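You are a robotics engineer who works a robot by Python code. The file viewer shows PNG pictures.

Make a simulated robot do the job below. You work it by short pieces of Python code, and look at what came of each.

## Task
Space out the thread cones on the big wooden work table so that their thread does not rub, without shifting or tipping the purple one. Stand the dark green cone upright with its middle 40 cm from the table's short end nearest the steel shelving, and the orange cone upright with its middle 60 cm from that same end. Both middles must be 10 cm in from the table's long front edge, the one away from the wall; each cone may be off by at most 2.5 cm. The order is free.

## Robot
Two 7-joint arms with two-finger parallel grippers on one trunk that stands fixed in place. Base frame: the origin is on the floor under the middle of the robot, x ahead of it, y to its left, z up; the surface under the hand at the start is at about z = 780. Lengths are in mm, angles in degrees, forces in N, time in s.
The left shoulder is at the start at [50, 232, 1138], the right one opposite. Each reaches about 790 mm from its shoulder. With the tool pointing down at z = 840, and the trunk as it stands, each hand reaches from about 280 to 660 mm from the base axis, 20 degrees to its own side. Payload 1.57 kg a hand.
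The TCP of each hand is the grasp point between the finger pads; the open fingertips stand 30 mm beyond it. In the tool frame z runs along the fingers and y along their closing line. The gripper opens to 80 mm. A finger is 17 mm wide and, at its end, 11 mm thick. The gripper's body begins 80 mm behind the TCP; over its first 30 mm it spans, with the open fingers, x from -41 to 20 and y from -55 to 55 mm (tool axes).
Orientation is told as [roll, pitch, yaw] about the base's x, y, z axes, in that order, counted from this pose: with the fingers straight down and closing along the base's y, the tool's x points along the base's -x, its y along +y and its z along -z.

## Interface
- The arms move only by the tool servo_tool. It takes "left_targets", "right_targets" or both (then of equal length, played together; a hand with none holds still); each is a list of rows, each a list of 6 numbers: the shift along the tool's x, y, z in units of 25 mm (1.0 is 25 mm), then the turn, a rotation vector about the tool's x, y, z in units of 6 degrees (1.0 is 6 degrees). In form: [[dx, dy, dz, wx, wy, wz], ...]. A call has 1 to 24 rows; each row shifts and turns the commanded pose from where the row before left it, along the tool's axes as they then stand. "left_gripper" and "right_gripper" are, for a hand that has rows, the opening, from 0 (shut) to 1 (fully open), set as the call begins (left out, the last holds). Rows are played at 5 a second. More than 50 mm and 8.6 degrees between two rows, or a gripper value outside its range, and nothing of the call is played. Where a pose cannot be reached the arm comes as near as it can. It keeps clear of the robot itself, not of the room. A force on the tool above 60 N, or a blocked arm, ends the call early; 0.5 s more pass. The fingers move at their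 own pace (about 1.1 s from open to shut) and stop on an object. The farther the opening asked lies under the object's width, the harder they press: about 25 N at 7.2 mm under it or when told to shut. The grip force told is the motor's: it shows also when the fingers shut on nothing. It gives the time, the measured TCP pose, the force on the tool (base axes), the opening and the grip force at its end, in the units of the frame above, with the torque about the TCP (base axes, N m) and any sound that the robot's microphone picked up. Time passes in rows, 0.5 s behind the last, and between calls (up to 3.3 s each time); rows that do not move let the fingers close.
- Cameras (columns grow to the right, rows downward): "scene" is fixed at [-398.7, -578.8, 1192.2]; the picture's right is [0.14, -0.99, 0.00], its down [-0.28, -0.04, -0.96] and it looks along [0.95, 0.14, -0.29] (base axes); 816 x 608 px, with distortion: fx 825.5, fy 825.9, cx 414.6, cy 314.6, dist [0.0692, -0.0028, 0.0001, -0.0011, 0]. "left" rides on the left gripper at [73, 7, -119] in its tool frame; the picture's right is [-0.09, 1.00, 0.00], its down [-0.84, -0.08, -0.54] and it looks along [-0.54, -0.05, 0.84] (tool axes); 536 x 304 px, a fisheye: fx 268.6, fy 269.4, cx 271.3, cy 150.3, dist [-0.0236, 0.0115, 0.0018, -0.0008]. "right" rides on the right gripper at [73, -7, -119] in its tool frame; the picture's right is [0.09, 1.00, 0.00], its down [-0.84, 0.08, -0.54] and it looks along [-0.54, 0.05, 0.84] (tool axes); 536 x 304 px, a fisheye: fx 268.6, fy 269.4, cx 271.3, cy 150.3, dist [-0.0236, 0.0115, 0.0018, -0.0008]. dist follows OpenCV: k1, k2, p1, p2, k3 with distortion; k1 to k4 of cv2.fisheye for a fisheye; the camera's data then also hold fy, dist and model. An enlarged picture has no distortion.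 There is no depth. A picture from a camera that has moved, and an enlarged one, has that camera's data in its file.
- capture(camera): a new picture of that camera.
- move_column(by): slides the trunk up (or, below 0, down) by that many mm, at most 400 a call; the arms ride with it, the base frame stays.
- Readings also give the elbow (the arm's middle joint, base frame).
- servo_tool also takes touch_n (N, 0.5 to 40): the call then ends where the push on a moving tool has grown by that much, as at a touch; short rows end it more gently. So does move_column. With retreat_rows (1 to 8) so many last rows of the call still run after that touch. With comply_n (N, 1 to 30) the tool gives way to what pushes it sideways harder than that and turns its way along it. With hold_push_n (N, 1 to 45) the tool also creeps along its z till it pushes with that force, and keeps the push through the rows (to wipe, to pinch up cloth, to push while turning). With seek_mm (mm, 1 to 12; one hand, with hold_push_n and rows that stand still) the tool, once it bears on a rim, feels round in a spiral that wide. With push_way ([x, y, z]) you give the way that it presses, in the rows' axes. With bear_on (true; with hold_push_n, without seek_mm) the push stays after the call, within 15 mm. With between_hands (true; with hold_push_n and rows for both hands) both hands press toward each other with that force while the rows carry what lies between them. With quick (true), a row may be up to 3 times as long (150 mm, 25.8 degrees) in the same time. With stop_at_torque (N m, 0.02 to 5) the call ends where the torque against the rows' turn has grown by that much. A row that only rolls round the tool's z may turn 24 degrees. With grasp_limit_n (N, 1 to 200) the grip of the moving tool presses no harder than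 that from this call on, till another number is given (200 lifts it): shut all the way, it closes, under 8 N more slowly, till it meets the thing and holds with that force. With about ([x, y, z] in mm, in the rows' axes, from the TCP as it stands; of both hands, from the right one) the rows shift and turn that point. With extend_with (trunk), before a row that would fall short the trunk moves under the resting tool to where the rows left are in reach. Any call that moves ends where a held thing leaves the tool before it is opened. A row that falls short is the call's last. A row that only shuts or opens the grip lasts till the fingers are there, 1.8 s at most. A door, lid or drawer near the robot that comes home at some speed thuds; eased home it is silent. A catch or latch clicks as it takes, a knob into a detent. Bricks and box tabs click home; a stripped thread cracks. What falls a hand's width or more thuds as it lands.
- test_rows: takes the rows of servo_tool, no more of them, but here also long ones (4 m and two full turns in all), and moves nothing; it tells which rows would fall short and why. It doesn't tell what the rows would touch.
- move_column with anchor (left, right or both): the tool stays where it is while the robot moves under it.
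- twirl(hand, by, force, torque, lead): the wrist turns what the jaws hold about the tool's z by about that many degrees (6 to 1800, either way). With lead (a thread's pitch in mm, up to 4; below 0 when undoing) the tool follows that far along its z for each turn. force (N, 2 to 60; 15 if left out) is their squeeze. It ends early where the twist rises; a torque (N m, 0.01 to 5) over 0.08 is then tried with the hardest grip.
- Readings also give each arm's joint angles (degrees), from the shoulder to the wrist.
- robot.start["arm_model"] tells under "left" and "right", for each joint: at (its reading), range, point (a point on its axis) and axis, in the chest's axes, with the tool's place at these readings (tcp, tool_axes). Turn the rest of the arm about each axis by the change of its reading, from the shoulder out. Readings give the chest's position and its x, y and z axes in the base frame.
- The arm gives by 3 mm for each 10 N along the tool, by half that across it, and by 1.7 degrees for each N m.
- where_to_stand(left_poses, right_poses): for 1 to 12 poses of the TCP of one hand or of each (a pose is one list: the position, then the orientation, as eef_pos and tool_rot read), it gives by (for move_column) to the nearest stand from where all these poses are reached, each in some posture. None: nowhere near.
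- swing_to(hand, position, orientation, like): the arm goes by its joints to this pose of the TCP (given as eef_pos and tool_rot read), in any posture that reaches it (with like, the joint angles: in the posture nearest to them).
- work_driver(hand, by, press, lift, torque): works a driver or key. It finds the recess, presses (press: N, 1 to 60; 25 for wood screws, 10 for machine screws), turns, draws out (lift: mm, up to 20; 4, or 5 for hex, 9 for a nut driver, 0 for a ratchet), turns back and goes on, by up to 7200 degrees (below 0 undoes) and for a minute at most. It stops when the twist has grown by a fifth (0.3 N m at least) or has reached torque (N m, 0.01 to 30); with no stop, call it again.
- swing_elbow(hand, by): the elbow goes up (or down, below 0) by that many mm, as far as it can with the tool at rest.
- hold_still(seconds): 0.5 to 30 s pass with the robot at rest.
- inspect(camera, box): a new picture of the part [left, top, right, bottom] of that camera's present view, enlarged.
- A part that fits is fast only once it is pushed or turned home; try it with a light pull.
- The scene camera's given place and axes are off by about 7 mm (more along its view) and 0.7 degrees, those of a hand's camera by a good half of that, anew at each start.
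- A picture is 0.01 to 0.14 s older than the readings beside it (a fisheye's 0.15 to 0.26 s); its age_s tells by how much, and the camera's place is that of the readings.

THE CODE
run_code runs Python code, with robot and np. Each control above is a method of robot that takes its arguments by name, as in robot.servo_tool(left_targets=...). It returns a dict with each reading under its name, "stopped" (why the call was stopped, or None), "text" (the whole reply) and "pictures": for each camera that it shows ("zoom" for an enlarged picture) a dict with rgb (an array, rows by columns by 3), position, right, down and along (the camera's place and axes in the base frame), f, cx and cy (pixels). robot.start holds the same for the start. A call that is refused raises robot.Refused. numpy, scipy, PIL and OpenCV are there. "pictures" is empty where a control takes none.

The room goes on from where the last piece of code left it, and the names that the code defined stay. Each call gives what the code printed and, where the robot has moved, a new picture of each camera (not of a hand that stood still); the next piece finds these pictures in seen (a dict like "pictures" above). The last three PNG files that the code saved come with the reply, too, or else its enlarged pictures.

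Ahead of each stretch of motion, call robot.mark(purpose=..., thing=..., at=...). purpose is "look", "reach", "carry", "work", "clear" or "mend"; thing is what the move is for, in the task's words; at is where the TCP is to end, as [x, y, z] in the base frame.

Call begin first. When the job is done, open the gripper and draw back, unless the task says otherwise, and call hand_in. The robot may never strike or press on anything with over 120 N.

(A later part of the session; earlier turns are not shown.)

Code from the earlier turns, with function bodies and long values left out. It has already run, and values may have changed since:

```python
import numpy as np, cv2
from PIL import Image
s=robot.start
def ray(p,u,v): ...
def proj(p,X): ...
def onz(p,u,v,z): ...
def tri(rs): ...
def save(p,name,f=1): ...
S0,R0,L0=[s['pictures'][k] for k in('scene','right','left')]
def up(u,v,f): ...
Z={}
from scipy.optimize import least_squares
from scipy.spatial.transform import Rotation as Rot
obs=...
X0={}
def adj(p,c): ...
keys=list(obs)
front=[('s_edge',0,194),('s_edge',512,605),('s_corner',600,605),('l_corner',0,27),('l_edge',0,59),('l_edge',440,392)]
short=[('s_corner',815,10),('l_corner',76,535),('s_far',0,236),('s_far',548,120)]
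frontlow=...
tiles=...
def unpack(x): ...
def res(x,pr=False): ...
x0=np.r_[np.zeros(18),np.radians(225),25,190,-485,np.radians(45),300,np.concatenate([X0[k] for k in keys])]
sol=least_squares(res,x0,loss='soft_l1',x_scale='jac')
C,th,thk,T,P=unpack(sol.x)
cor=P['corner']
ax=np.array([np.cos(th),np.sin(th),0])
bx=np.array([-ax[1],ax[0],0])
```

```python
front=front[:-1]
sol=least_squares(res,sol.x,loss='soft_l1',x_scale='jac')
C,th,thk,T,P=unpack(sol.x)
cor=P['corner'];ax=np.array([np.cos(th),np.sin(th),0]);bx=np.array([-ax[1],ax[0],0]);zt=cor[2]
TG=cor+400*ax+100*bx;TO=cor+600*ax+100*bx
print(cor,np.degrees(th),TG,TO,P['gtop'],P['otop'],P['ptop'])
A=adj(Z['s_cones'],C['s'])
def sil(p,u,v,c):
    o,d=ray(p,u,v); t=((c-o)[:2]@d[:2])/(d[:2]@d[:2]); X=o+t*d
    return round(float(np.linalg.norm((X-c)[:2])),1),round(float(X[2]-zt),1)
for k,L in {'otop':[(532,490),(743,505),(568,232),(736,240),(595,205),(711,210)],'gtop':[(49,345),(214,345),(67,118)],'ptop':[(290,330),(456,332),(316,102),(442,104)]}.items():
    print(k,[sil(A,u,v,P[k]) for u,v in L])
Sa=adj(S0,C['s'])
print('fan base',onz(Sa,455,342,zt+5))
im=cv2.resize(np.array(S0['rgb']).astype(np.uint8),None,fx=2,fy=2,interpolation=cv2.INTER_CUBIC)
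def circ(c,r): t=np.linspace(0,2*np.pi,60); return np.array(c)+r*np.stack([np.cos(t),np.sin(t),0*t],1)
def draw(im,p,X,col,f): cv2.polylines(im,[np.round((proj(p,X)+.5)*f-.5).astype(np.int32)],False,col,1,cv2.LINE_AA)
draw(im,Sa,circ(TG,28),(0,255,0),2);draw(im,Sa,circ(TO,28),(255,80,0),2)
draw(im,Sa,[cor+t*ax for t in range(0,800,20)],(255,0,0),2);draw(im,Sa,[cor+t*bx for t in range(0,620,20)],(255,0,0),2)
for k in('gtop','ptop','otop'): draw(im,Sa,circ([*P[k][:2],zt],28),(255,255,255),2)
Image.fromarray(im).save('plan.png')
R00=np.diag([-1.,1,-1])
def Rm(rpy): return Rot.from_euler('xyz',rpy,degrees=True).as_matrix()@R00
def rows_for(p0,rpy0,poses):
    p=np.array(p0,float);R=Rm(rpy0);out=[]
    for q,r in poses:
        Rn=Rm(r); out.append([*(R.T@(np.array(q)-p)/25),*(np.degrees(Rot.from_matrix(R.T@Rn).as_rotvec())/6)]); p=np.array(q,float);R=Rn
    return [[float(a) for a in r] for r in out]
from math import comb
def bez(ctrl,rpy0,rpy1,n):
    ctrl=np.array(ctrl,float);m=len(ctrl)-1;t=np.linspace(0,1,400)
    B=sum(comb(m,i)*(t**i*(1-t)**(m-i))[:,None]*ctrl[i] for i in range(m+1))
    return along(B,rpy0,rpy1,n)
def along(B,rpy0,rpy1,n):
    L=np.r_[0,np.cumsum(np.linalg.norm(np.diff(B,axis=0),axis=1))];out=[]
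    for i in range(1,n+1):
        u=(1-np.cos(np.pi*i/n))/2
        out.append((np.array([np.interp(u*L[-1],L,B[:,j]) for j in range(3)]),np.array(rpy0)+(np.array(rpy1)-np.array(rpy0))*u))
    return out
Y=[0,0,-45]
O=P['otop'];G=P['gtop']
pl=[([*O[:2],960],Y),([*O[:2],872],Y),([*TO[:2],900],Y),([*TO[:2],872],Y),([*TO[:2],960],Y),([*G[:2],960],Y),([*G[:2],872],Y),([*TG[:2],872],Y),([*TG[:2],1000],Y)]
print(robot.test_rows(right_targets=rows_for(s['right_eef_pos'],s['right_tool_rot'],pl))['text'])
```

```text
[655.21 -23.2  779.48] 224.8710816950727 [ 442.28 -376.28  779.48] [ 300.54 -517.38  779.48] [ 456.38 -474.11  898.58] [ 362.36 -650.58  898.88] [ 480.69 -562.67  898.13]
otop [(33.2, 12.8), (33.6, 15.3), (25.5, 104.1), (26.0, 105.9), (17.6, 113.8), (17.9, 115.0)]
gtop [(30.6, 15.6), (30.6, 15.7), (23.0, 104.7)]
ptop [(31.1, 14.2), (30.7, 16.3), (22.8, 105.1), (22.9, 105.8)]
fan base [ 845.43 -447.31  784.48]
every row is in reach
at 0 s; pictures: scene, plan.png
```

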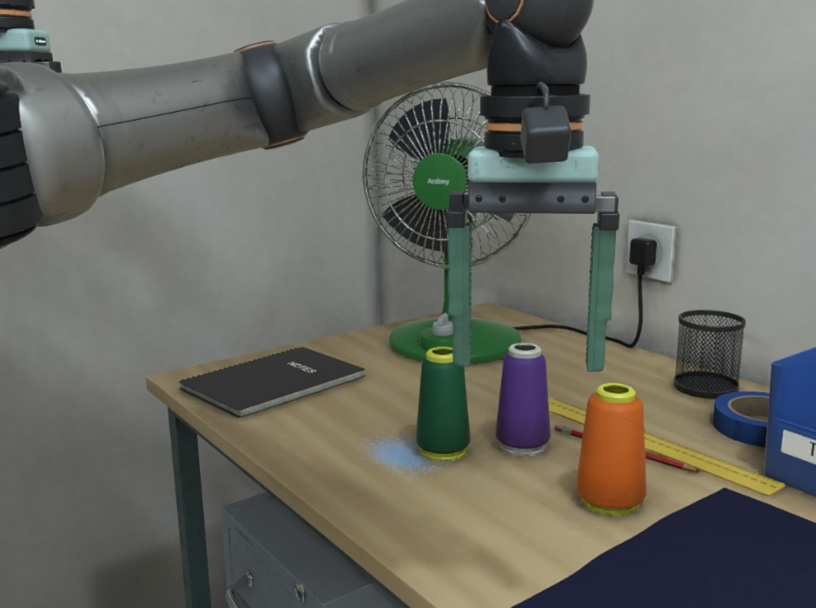

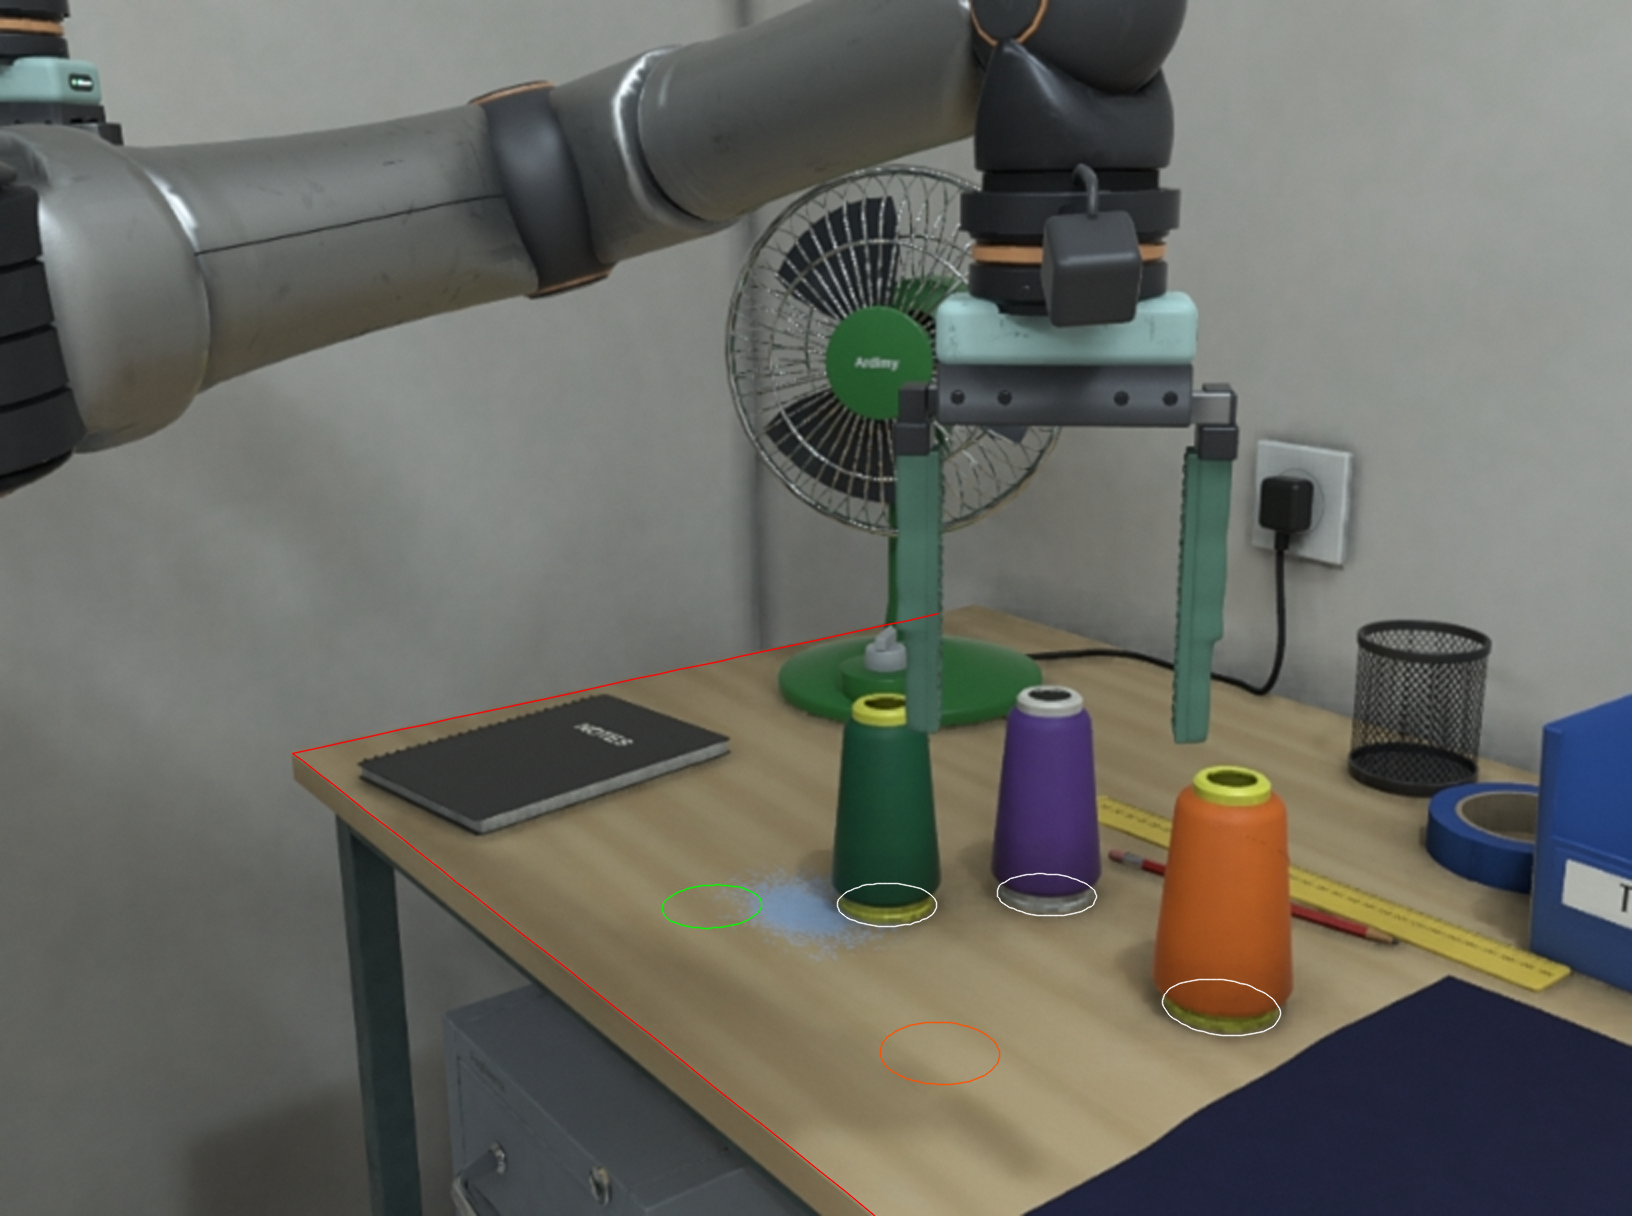

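```python
cur=s
def go(poses,**kw):
    global cur
    cur=robot.servo_tool(right_targets=rows_for(cur['right_eef_pos'],cur['right_tool_rot'],poses),**kw); rep(); return cur
def rep():
    print({k:cur[k] for k in('stopped','clock','right_eef_pos','right_tool_rot','right_ft_force','right_wrist_torque','right_gripper_width','right_grip_force','right_elbow','left_eef_pos')})
robot.mark(purpose='reach',thing='orange cone',at=[float(O[0]),float(O[1]),872.])
p0=np.array(cur['right_eef_pos'])
go(bez([p0,[O[0]-20,O[1]+8,1010],[O[0],O[1],950]],cur['right_tool_rot'],Y,11),right_gripper=1.0)
print(cur['text'])
```

```text
{'stopped': None, 'clock': 2.6, 'right_eef_pos': [363.4, -649.8, 950.4], 'right_tool_rot': [-0.3, -0.2, -45.0], 'right_ft_force': [0.2, -0.5, -0.6], 'right_wrist_torque': [-0.01, 0.01, 0.01], 'right_gripper_width': 80.1, 'right_grip_force': 0.0, 'right_elbow': [314.2, -371.6, 1143.9], 'left_eef_pos': [409.0, -43.9, 1111.4]}
clock: 2.6
left_eef_pos: [409.0, -43.9, 1111.4]
left_tool_rot: [0.0, 0.0, 0.2]
left_ft_force: [-0.5, -0.1, 0.6]
left_wrist_torque: [0.01, 0.0, -0.02]
left_gripper_width: 80.0
left_grip_force: 0.0
left_joint angles: [106.3, 0.2, -74.7, 73.5, 102.1, -108.8, 77.5]
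left_elbow: [329.5, 213.7, 1226.4]
right_eef_pos: [363.4, -649.8, 950.4]
right_tool_rot: [-0.3, -0.2, -45.0]
right_ft_force: [0.2, -0.5, -0.6]
right_wrist_torque: [-0.01, 0.01, 0.01]
right_gripper_width: 80.1
right_grip_force: 0.0
right_joint angles: [91.3, 23.8, 86.3, 59.9, 90.7, 93.1, 141.2]
right_elbow: [314.2, -371.6, 1143.9]
right joints allow a turn about the tool's z of: [30.0, -310.0]
trunk travel left (down, up): [-307.0, 136.0]
chest position: [1.5, 0.9, 1137.0]
chest axes: [[1.0, 0.0, -0.0001], [0.0, 1.0, 0.0], [0.0001, 0.0, 1.0]]
at 3 s; pictures: scene, right
```

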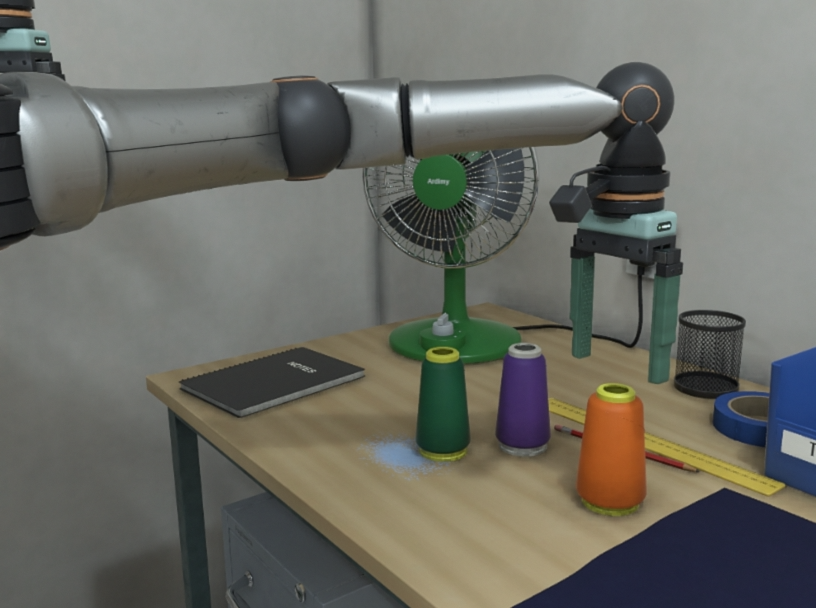

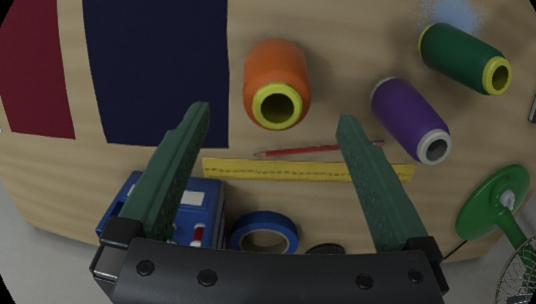

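```python
Rr0=Rm(s['right_tool_rot'])
def adjr(p):
    Q=Rm(cur['right_tool_rot'])@Rr0.T
    return adj(p,np.r_[Q@C['r'][:3],Q@C['r'][3:]])
z=robot.inspect(camera='right',box=[190,20,370,180])['pictures']['zoom']
im=np.array(z['rgb']).astype(np.uint8).copy(); im=cv2.resize(im,None,fx=2,fy=2,interpolation=cv2.INTER_CUBIC)
draw(im,adjr(z),circ(O,17.7),(255,255,255),2);draw(im,z,circ(O,17.7),(0,0,255),2)
Image.fromarray(im).save('chk.png')
r1=seen['right']
im=cv2.resize(np.array(r1['rgb']).astype(np.uint8),None,fx=3,fy=3,interpolation=cv2.INTER_CUBIC)
for k in('gtop','ptop','otop'): draw(im,adjr(r1),circ(P[k],17.7),(255,255,255),3)
Image.fromarray(im).save('chk2.png')
t=robot.test_rows(right_targets=rows_for(cur['right_eef_pos'],cur['right_tool_rot'],pl[1:]));print(t)
```

```text
{'stopped': None, 'text': 'every row is in reach', 'every row is in reach': '', 'pictures': {}}
at 3 s; pictures: scene, chk.png, chk2.png
```

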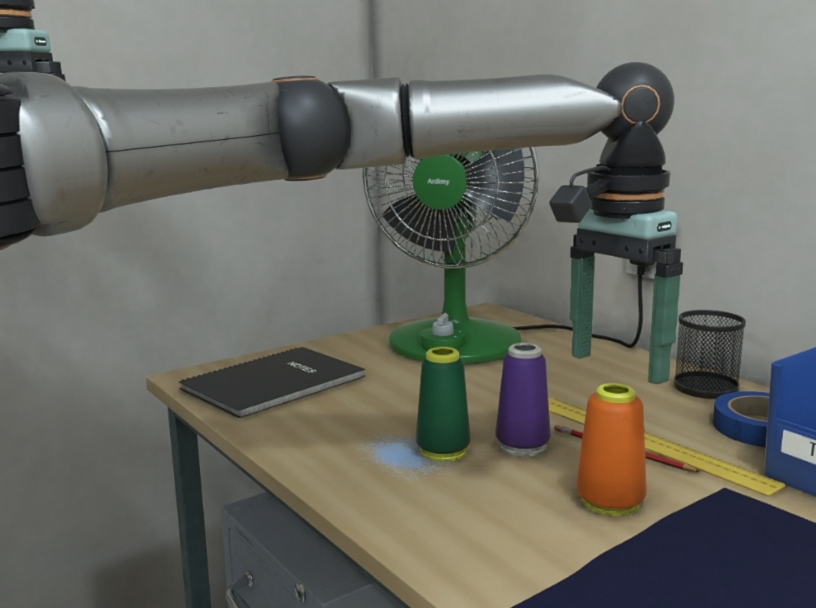

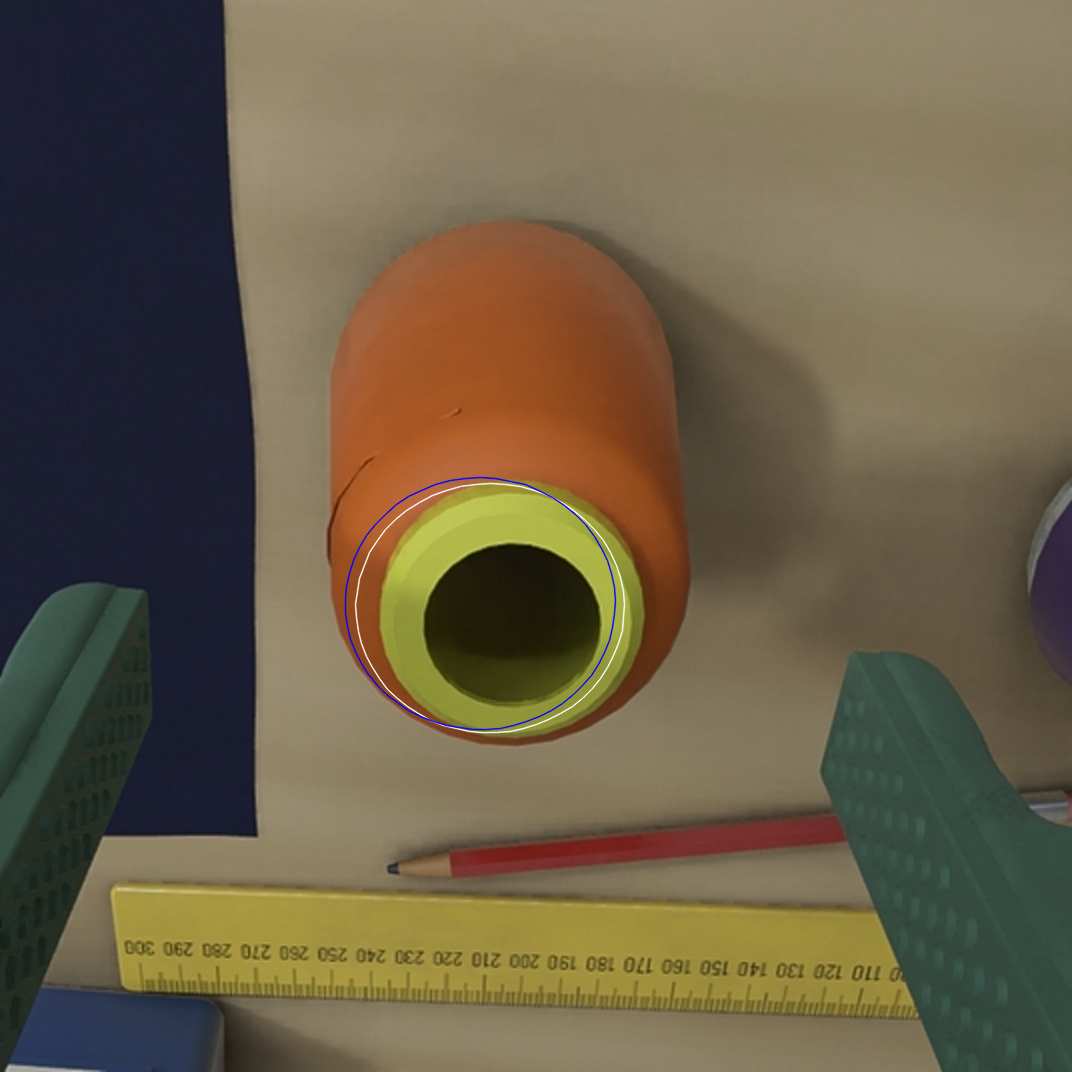

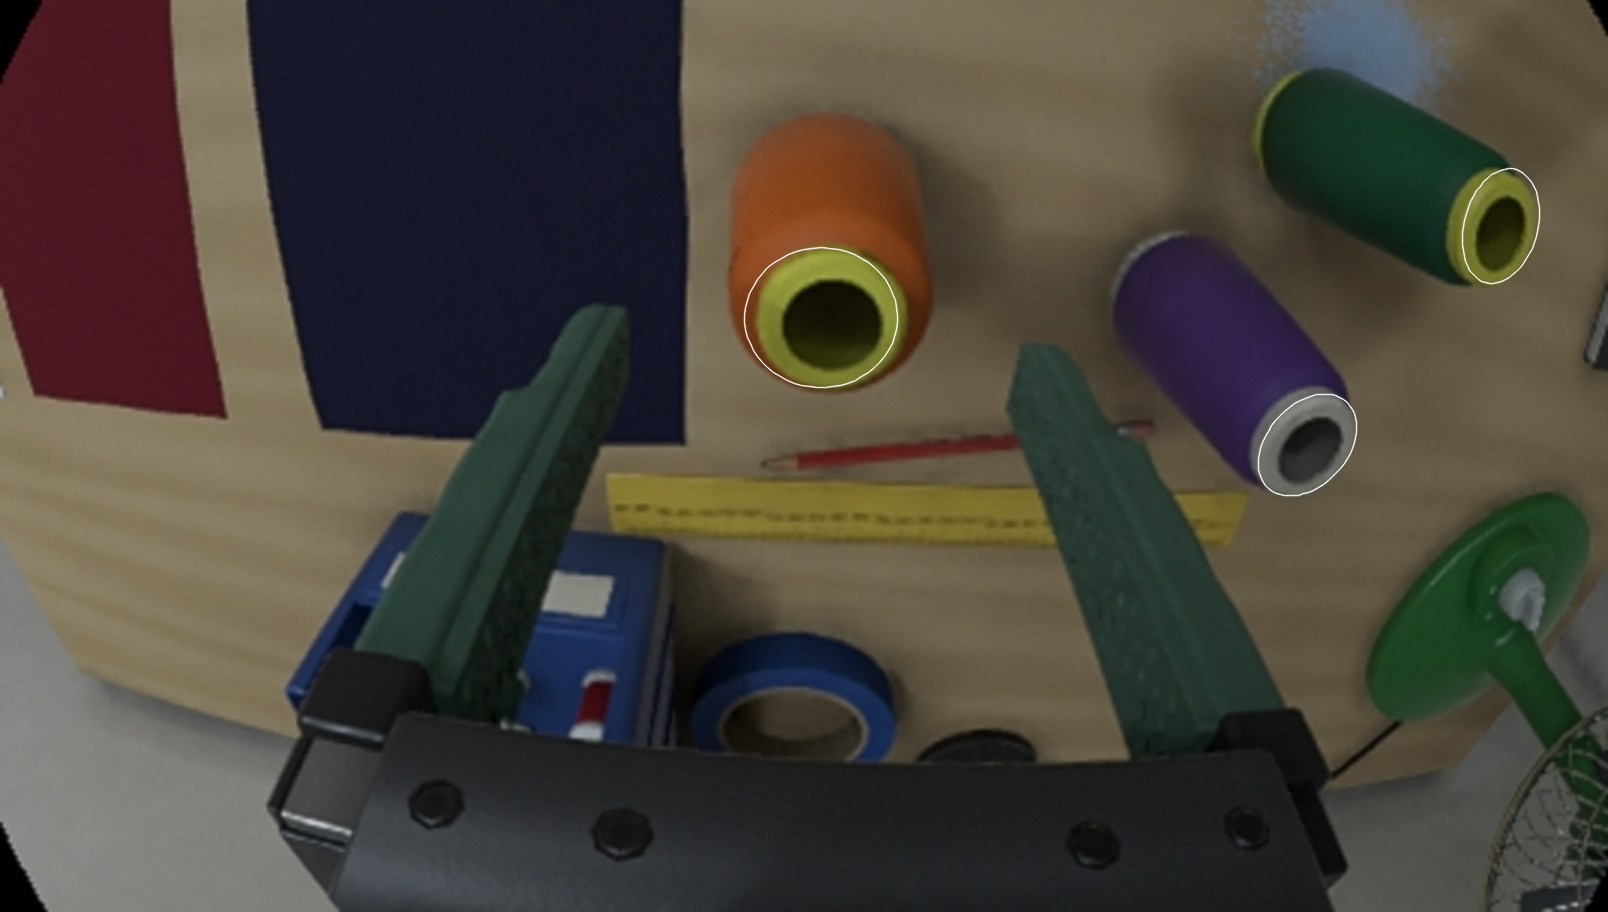

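```python
Z['q_o']=z; Z['q_full']=r1
Q1=Rm(cur['right_tool_rot'])@Rr0.T
obs2=[('otop','q_o',*up(512.5,624.5,2)),('ptip','q_o',*up(388,869,2)),('ru1','q_o',*up(110,885,2)),('ru2','q_o',*up(123,992,2)),('gtop','q_full',*up(1501,233,3)),('ptop','q_full',*up(1309,449,3)),('ru0','q_full',*up(1229,547,3))]
def res2(x,pr=False):
    C,th,thk,T,P=unpack(x[:-3])
    global Z
    Zk=Z; Z={k:v for k,v in Zk.items() if k[0]!='q'}
    r=list(res(x[:-3])); Z=Zk
    c=np.r_[Q1@C['r'][:3]+x[-3:],Q1@C['r'][3:]]; r+=list(x[-3:]/.5)
    for k,n,u,v in obs2:
        e=proj(adj(Z[n],c),P[k])[0]-[u,v]; r+=list(e/(1.2 if n=='q_o' else .6))
        if pr: print(k,n,e)
    return np.array(r)
sol2=least_squares(res2,np.r_[sol.x,0,0,0],loss='soft_l1',x_scale='jac');res2(sol2.x,True)
C,th,thk,T,P=unpack(sol2.x[:-3])
cor=P['corner'];ax=np.array([np.cos(th),np.sin(th),0]);bx=np.array([-ax[1],ax[0],0]);zt=cor[2]
TG=cor+400*ax+100*bx;TO=cor+600*ax+100*bx;O=P['otop'];G=P['gtop']
print(C,sol2.x[-3:]);print(cor,np.degrees(th),TG,TO,G,O,P['ptop'])
Rt=Rm(cur['right_tool_rot']);pt=np.array(cur['right_eef_pos'])
print((proj(adjr(z),[pt+Rt@np.array(v) for v in([8.5,-40,30],[-8.5,-40,30],[8.5,40,30],[-8.5,40,30])])+.5)*2)
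```

```text
otop q_o [-0.46  0.27]
ptip q_o [-0.38  0.3 ]
ru1 q_o [0.12 0.38]
ru2 q_o [ 0.05 -0.81]
gtop q_full [ 0.09 -0.08]
ptop q_full [ 0.1 -0. ]
ru0 q_full [ 0.69 -0.22]
{'s': array([ 4.69,  2.59, -8.87,  0.82, -0.63,  0.43]), 'l': array([ 2.37, -0.44,  2.33,  0.34,  0.28,  0.35]), 'r': array([-0.66, -2.98,  1.3 ,  0.2 , -0.13, -0.01])} [-0.09 -0.04  0.12]
[657.49 -22.04 778.01] 224.92638445730088 [ 444.9  -375.32  778.01] [ 303.3  -516.56  778.01] [ 458.99 -474.29  897.56] [ 365.89 -651.1   897.34] [ 483.43 -563.02  897.02]
[[169.85 589.94]
 [173.47 720.96]
 [854.31 648.65]
 [821.53 773.17]]
at 3 s; pictures: none, as the robot has not moved
```

```python
Og=np.array([O[0]+.5,O[1]+.5,872])
robot.mark(purpose='reach',thing='orange cone',at=Og.tolist())
p0=np.array(cur['right_eef_pos'])
go(bez([p0,[Og[0],Og[1],925],Og],cur['right_tool_rot'],Y,6))
if cur['stopped'] is None and np.linalg.norm(cur['right_ft_force'])<3 and np.linalg.norm(np.array(cur['right_eef_pos'])-Og)<3:
    cur=robot.servo_tool(right_targets=[[0]*6],right_gripper=0.0,grasp_limit_n=20);rep()
```

```text
{'stopped': None, 'clock': 4.3, 'right_eef_pos': [364.8, -651.8, 872.6], 'right_tool_rot': [0.2, 0.1, -45.0], 'right_ft_force': [-0.3, 0.6, 0.5], 'right_wrist_torque': [-0.01, -0.01, 0.02], 'right_gripper_width': 80.1, 'right_grip_force': 0.1, 'right_elbow': [306.5, -374.2, 1105.8], 'left_eef_pos': [408.9, -43.9, 1111.5]}
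{'stopped': None, 'clock': 5.6, 'right_eef_pos': [365.4, -651.0, 873.8], 'right_tool_rot': [0.2, 0.0, -45.0], 'right_ft_force': [1.2, 0.5, 0.0], 'right_wrist_torque': [0.01, -0.04, -0.03], 'right_gripper_width': 50.3, 'right_grip_force': 18.7, 'right_elbow': [305.0, -373.0, 1106.4], 'left_eef_pos': [408.9, -44.0, 1111.5]}
at 6 s; pictures: scene, right
```

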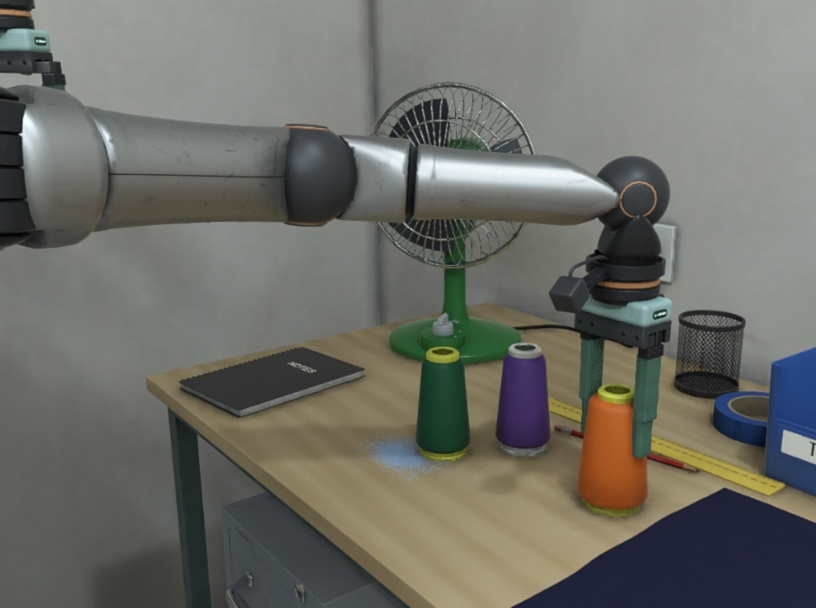

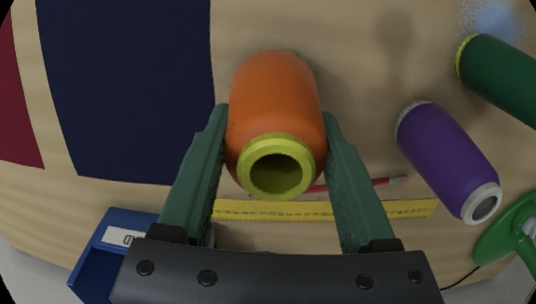

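```python
pg=np.array(cur['right_eef_pos']); off=pg[:2]-O[:2]
end=np.array([TO[0],TO[1],pg[2]])
robot.mark(purpose='carry',thing='orange cone',at=end.tolist())
zz=np.array([0,0,1.])
go(bez([pg,pg+40*zz,pg+45*zz,end+45*zz,end+40*zz,end+8*zz],cur['right_tool_rot'],Y,13))
z=robot.inspect(camera='scene',box=[350,370,590,550])['pictures']['zoom']
```

```text
{'stopped': None, 'clock': 8.6, 'right_eef_pos': [302.8, -518.0, 879.9], 'right_tool_rot': [-0.3, 0.3, -44.9], 'right_ft_force': [0.4, 0.1, -0.5], 'right_wrist_torque': [0.03, 0.01, 0.05], 'right_gripper_width': 50.3, 'right_grip_force': 18.6, 'right_elbow': [342.1, -231.4, 1102.7], 'left_eef_pos': [408.9, -44.1, 1111.5]}
at 9 s; pictures: scene, right, 025_zoom.png
```

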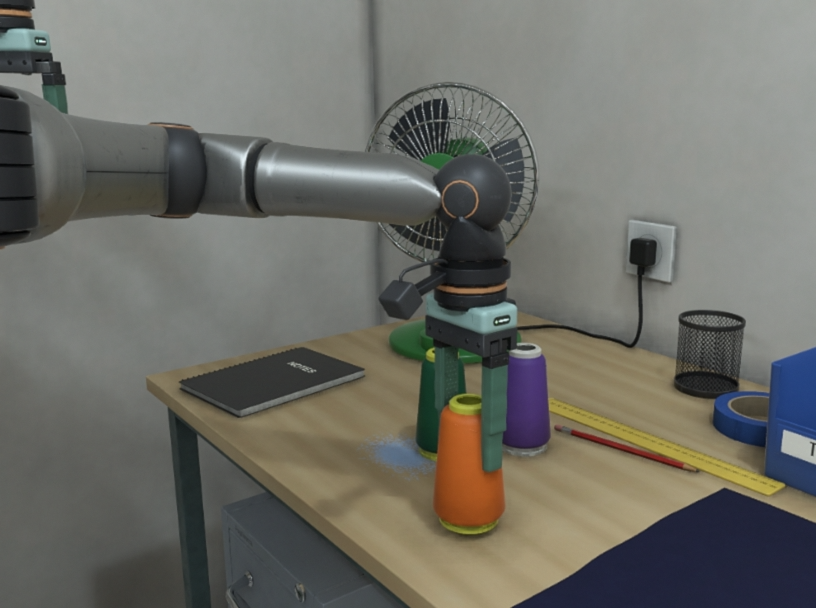

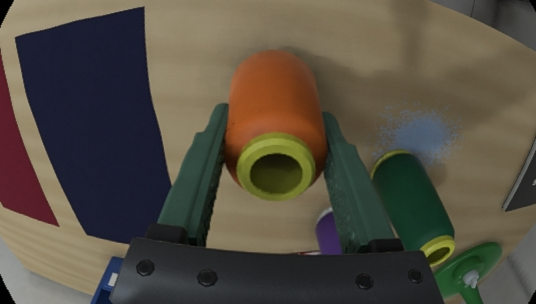

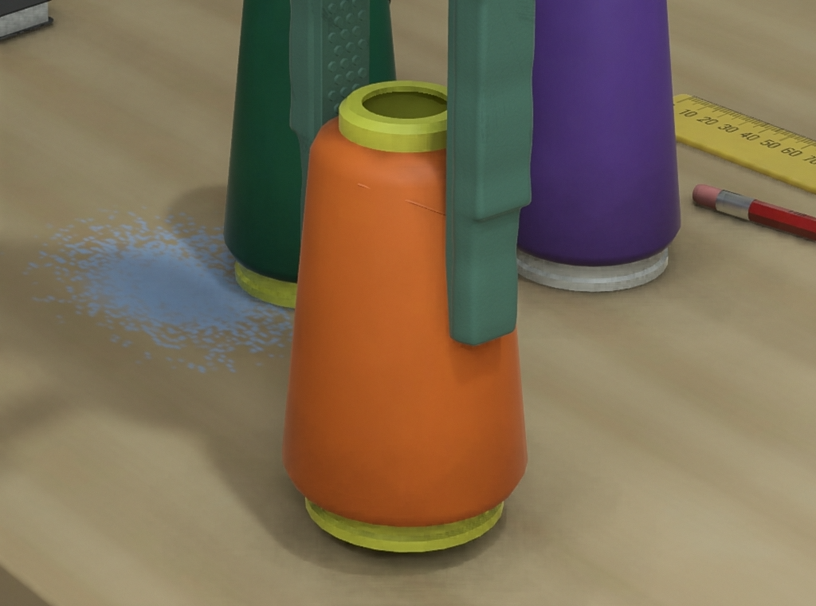

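```python
robot.mark(purpose='carry',thing='orange cone',at=end.tolist())
cur=robot.servo_tool(right_targets=[[0,0,1.5/25,0,0,0]]*7,touch_n=3);rep();print(cur['text'])
```

```text
{'stopped': "stopped in row 7 (right hand): the force on the tool changed by as much as was asked; the commanded pose now lies on the row's line, as far along as the tool got", 'clock': 10.6, 'right_eef_pos': [304.0, -516.1, 873.4], 'right_tool_rot': [-0.3, 0.2, -44.9], 'right_ft_force': [1.0, -0.5, 0.7], 'right_wrist_torque': [0.04, -0.03, 0.01], 'right_gripper_width': 50.3, 'right_grip_force': 18.0, 'right_elbow': [343.2, -234.3, 1099.9], 'left_eef_pos': [408.9, -43.9, 1111.4]}
clock: 10.6
left_eef_pos: [408.9, -43.9, 1111.4]
left_tool_rot: [0.0, 0.0, 0.2]
left_ft_force: [1.0, 0.4, -0.2]
left_wrist_torque: [0.0, -0.01, -0.04]
left_gripper_width: 80.0
left_grip_force: 0.0
left_joint angles: [106.2, 0.2, -74.8, 73.6, 102.0, -108.8, 77.6]
left_elbow: [329.5, 213.7, 1226.4]
right_eef_pos: [304.0, -516.1, 873.4]
right_tool_rot: [-0.3, 0.2, -44.9]
right_ft_force: [1.0, -0.5, 0.7]
right_wrist_torque: [0.04, -0.03, 0.01]
right_gripper_width: 50.3
right_grip_force: 18.0
right_joint angles: [83.1, -3.5, 94.5, 104.8, 97.7, 87.0, 123.2]
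right_elbow: [343.2, -234.3, 1099.9]
right joints allow a turn about the tool's z of: [50.0, -300.0]
trunk travel left (down, up): [-306.0, 136.0]
chest position: [-0.7, 1.4, 1137.1]
chest axes: [[1.0, 0.0, 0.0], [0.0, 1.0, 0.0], [0.0, 0.0, 1.0]]
stopped in row 7 (right hand): the force on the tool changed by as much as was asked; the commanded pose now lies on the row's line, as far along as the tool got
at 11 s; pictures: scene, right
```

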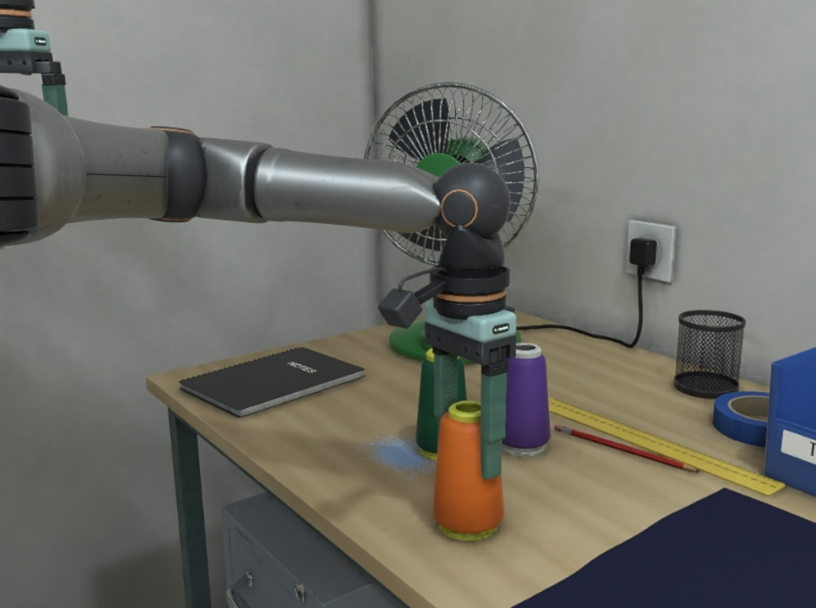

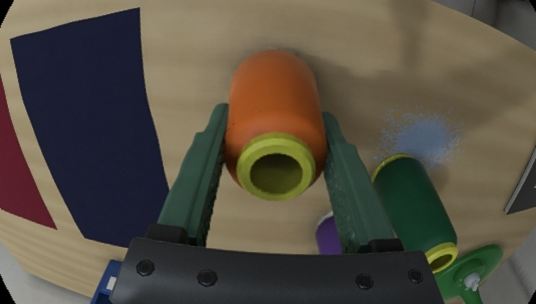

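```python
def bz(ctrl):
    ctrl=np.array(ctrl,float);m=len(ctrl)-1;t=np.linspace(0,1,300)
    return sum(comb(m,i)*(t**i*(1-t)**(m-i))[:,None]*ctrl[i] for i in range(m+1))
p0=np.array(cur['right_eef_pos'])
robot.mark(purpose='clear',thing='orange cone',at=p0.tolist())
cur=robot.servo_tool(right_targets=[[0]*6],right_gripper=1.0);rep()
assert cur['right_gripper_width']>76
Gg=np.array([G[0]+.5,G[1]+.5,873])
p0=np.array(cur['right_eef_pos'])
robot.mark(purpose='reach',thing='dark green cone',at=Gg.tolist())
B=np.vstack([p0,bz([[*p0[:2],925],[*p0[:2],965],[*p0[:2],980],[*Gg[:2],985],[*Gg[:2],948]])])
go(along(B,cur['right_tool_rot'],Y,13))
z=robot.inspect(camera='right',box=[190,20,370,180])['pictures']['zoom']
im=cv2.resize(np.array(z['rgb']).astype(np.uint8),None,fx=2,fy=2,interpolation=cv2.INTER_CUBIC)
draw(im,adjr(z),circ(G,11.5),(255,255,255),2)
Image.fromarray(im).save('chk.png')
```

```text
{'stopped': None, 'clock': 11.3, 'right_eef_pos': [304.0, -516.1, 873.4], 'right_tool_rot': [-0.3, 0.2, -44.9], 'right_ft_force': [-0.2, 0.2, -0.3], 'right_wrist_torque': [0.01, 0.04, 0.03], 'right_gripper_width': 80.0, 'right_grip_force': 0.1, 'right_elbow': [343.2, -234.3, 1099.9], 'left_eef_pos': [408.9, -44.0, 1111.5]}
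{'stopped': None, 'clock': 14.2, 'right_eef_pos': [456.9, -475.1, 947.0], 'right_tool_rot': [0.2, 0.0, -45.1], 'right_ft_force': [0.6, -0.2, -1.0], 'right_wrist_torque': [-0.03, -0.02, 0.03], 'right_gripper_width': 80.0, 'right_grip_force': 0.2, 'right_elbow': [344.7, -212.2, 1140.0], 'left_eef_pos': [408.9, -43.9, 1111.5]}
at 15 s; pictures: scene, right, chk.png
```

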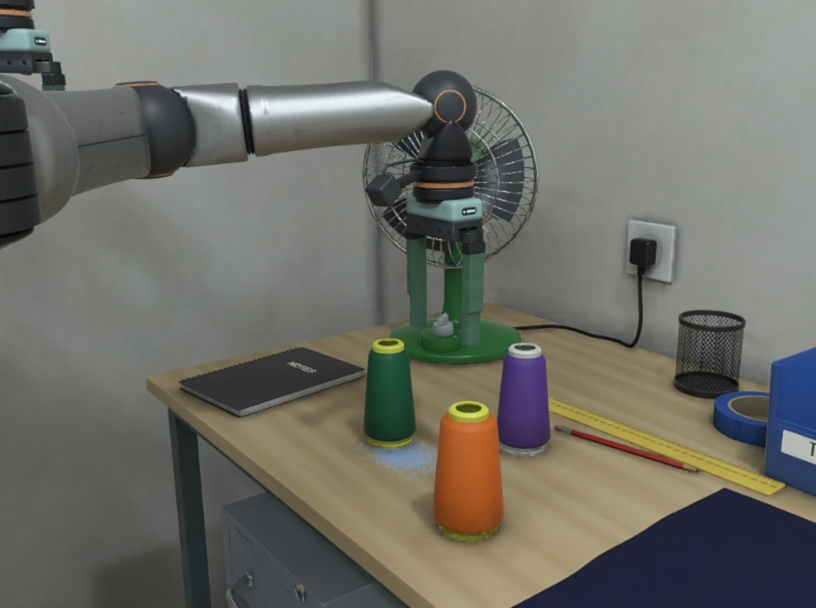

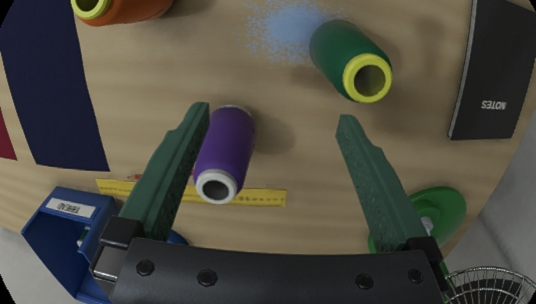

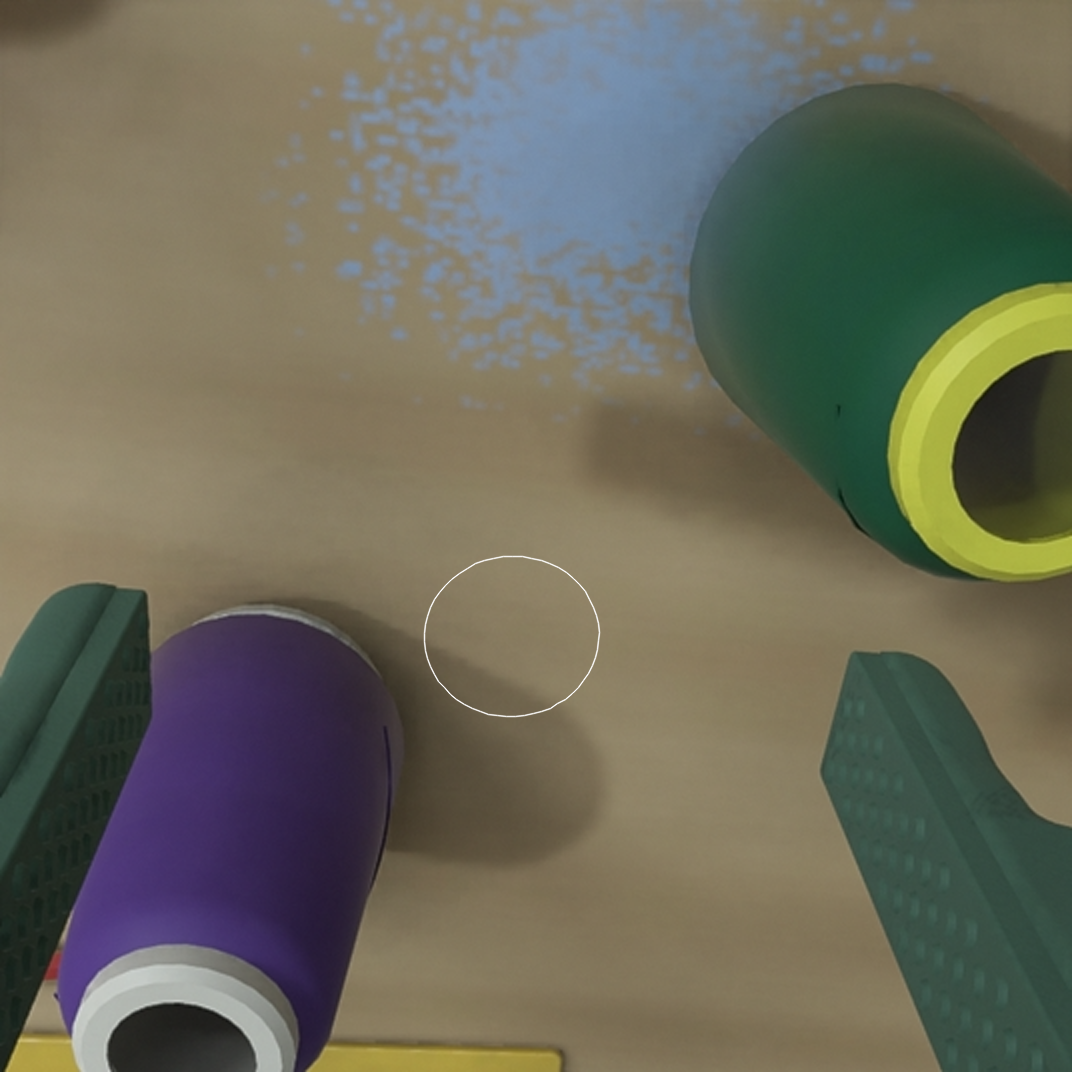

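```python
print(cur['text'])
print('least planned fingertip height within 90 mm of the old green place',min(b[2]-30 for b in B if np.linalg.norm(b[:2]-G[:2])<90))
zr=robot.inspect(camera='right',box=[290,10,420,130])['pictures']['zoom']
zs=robot.inspect(camera='scene',box=[310,325,610,549])['pictures']['zoom']
```

```text
clock: 14.2
left_eef_pos: [408.9, -43.9, 1111.5]
left_tool_rot: [0.0, 0.0, 0.2]
left_ft_force: [0.2, 0.5, -0.3]
left_wrist_torque: [0.0, 0.0, 0.03]
left_gripper_width: 80.0
left_grip_force: 0.1
left_joint angles: [106.2, 0.2, -74.8, 73.6, 102.0, -108.8, 77.6]
left_elbow: [329.5, 213.7, 1226.4]
right_eef_pos: [456.9, -475.1, 947.0]
right_tool_rot: [0.2, 0.0, -45.1]
right_ft_force: [0.6, -0.2, -1.0]
right_wrist_torque: [-0.03, -0.02, 0.03]
right_gripper_width: 80.0
right_grip_force: 0.2
right_joint angles: [90.2, -7.5, 86.4, 78.4, 90.7, 93.7, 154.1]
right_elbow: [344.7, -212.2, 1140.0]
right joints allow a turn about the tool's z of: [10.0, -330.0]
trunk travel left (down, up): [-306.0, 136.0]
chest position: [-0.7, 1.4, 1137.2]
chest axes: [[1.0, 0.0, 0.0], [0.0, 1.0, 0.0], [0.0, 0.0, 1.0]]
least planned fingertip height within 90 mm of the old green place 918.0
at 15 s; pictures: 033_zoom.png, 034_zoom.png
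```

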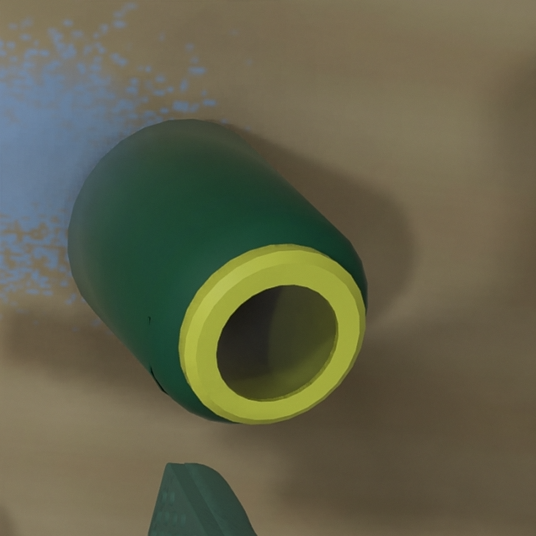

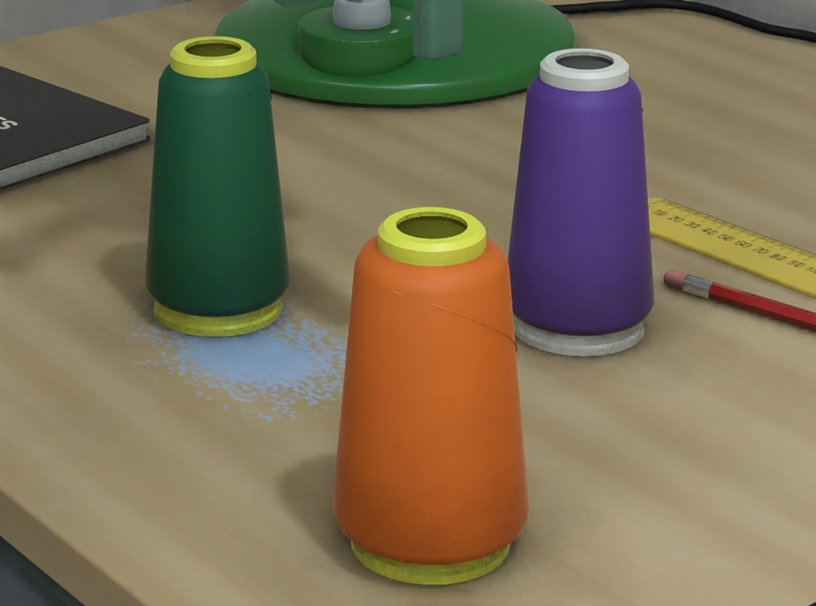

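```python
As=adj(zs,C['s'])
G2,e=tri([ray(As,213,48),ray(adjr(zr),277.5,342.5)]);print('green',G2,e,onz(adjr(zr),277.5,342.5,897.4),'moved',G2-G)
tab=lambda X:((X-cor)@ax,(X-cor)@bx)
print('green in table frame',tab(G2))
print('purple',onz(As,584,61,897.0),P['ptop'])
Oo=onz(As,432,224.5,897.3);print('orange',Oo,tab(Oo))
print('green in previous picture',onz(adjr(seen['right']),370,80,897.4))
Gg=np.array([G2[0]+.5,G2[1]+.5,873])
for yaw in(-45,-30,-20):
    Y2=[0,0,yaw]
    pl=[([*Gg[:2],945],Y2),(Gg,Y2),(Gg+20*zz,Y2),([*TG[:2],893],Y2),([*TG[:2],872],Y2),([*TG[:2],970],Y2)]
    print(yaw,robot.test_rows(right_targets=rows_for(cur['right_eef_pos'],cur['right_tool_rot'],pl))['text'])
```

```text
green [ 480.72 -409.53  898.12] [0.0, 0.0] [ 481.09 -409.5   897.4 ] moved [21.73 64.75  0.57]
green in table frame (np.float64(398.7997073171314), np.float64(149.51981830937046))
purple [ 483.99 -562.47  897.  ] [ 483.43 -563.02  897.02]
orange [ 301.89 -516.47  897.3 ] (np.float64(600.9388443816875), np.float64(98.94337769317096))
green in previous picture [ 480.7  -409.52  897.4 ]
-45 every row is in reach
-30 every row is in reach
-20 every row is in reach
at 15 s; pictures: scene
```

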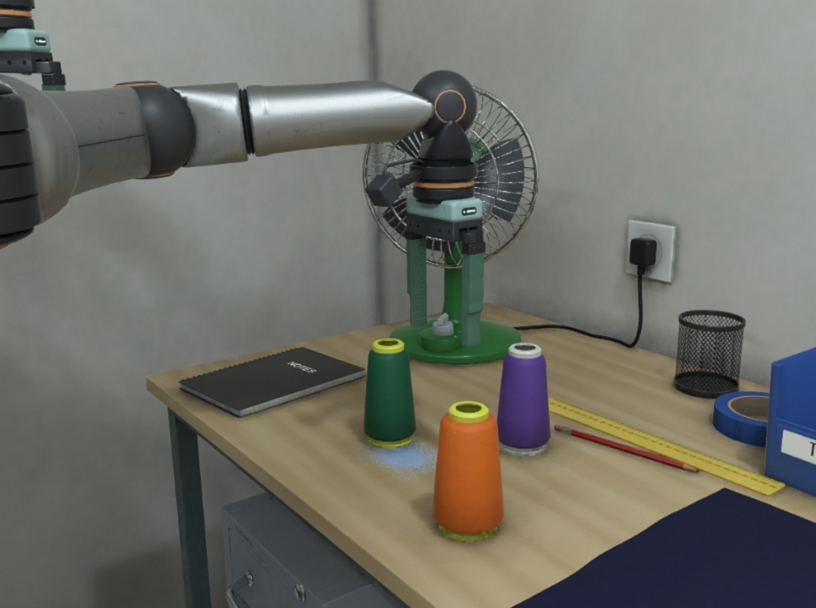

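```python
Y2=[0,0,-36]
robot.mark(purpose='reach',thing='dark green cone',at=Gg.tolist())
p0=np.array(cur['right_eef_pos'])
go(bez([p0,[*Gg[:2],949],[*Gg[:2],941]],cur['right_tool_rot'],Y2,6))
z=robot.inspect(camera='right',box=[190,20,370,180])['pictures']['zoom']
im=cv2.resize(np.array(z['rgb']).astype(np.uint8),None,fx=2,fy=2,interpolation=cv2.INTER_CUBIC)
draw(im,adjr(z),circ(G2,11.5),(255,255,255),2)
Image.fromarray(im).save('chk.png')
```

```text
{'stopped': None, 'clock': 16.5, 'right_eef_pos': [482.2, -408.4, 942.1], 'right_tool_rot': [0.2, -0.2, -36.0], 'right_ft_force': [-0.3, -0.3, 0.1], 'right_wrist_torque': [-0.02, -0.01, 0.01], 'right_gripper_width': 80.0, 'right_grip_force': 0.0, 'right_elbow': [337.9, -161.8, 1131.9], 'left_eef_pos': [408.8, -44.0, 1111.5]}
at 16 s; pictures: scene, right, chk.png
```

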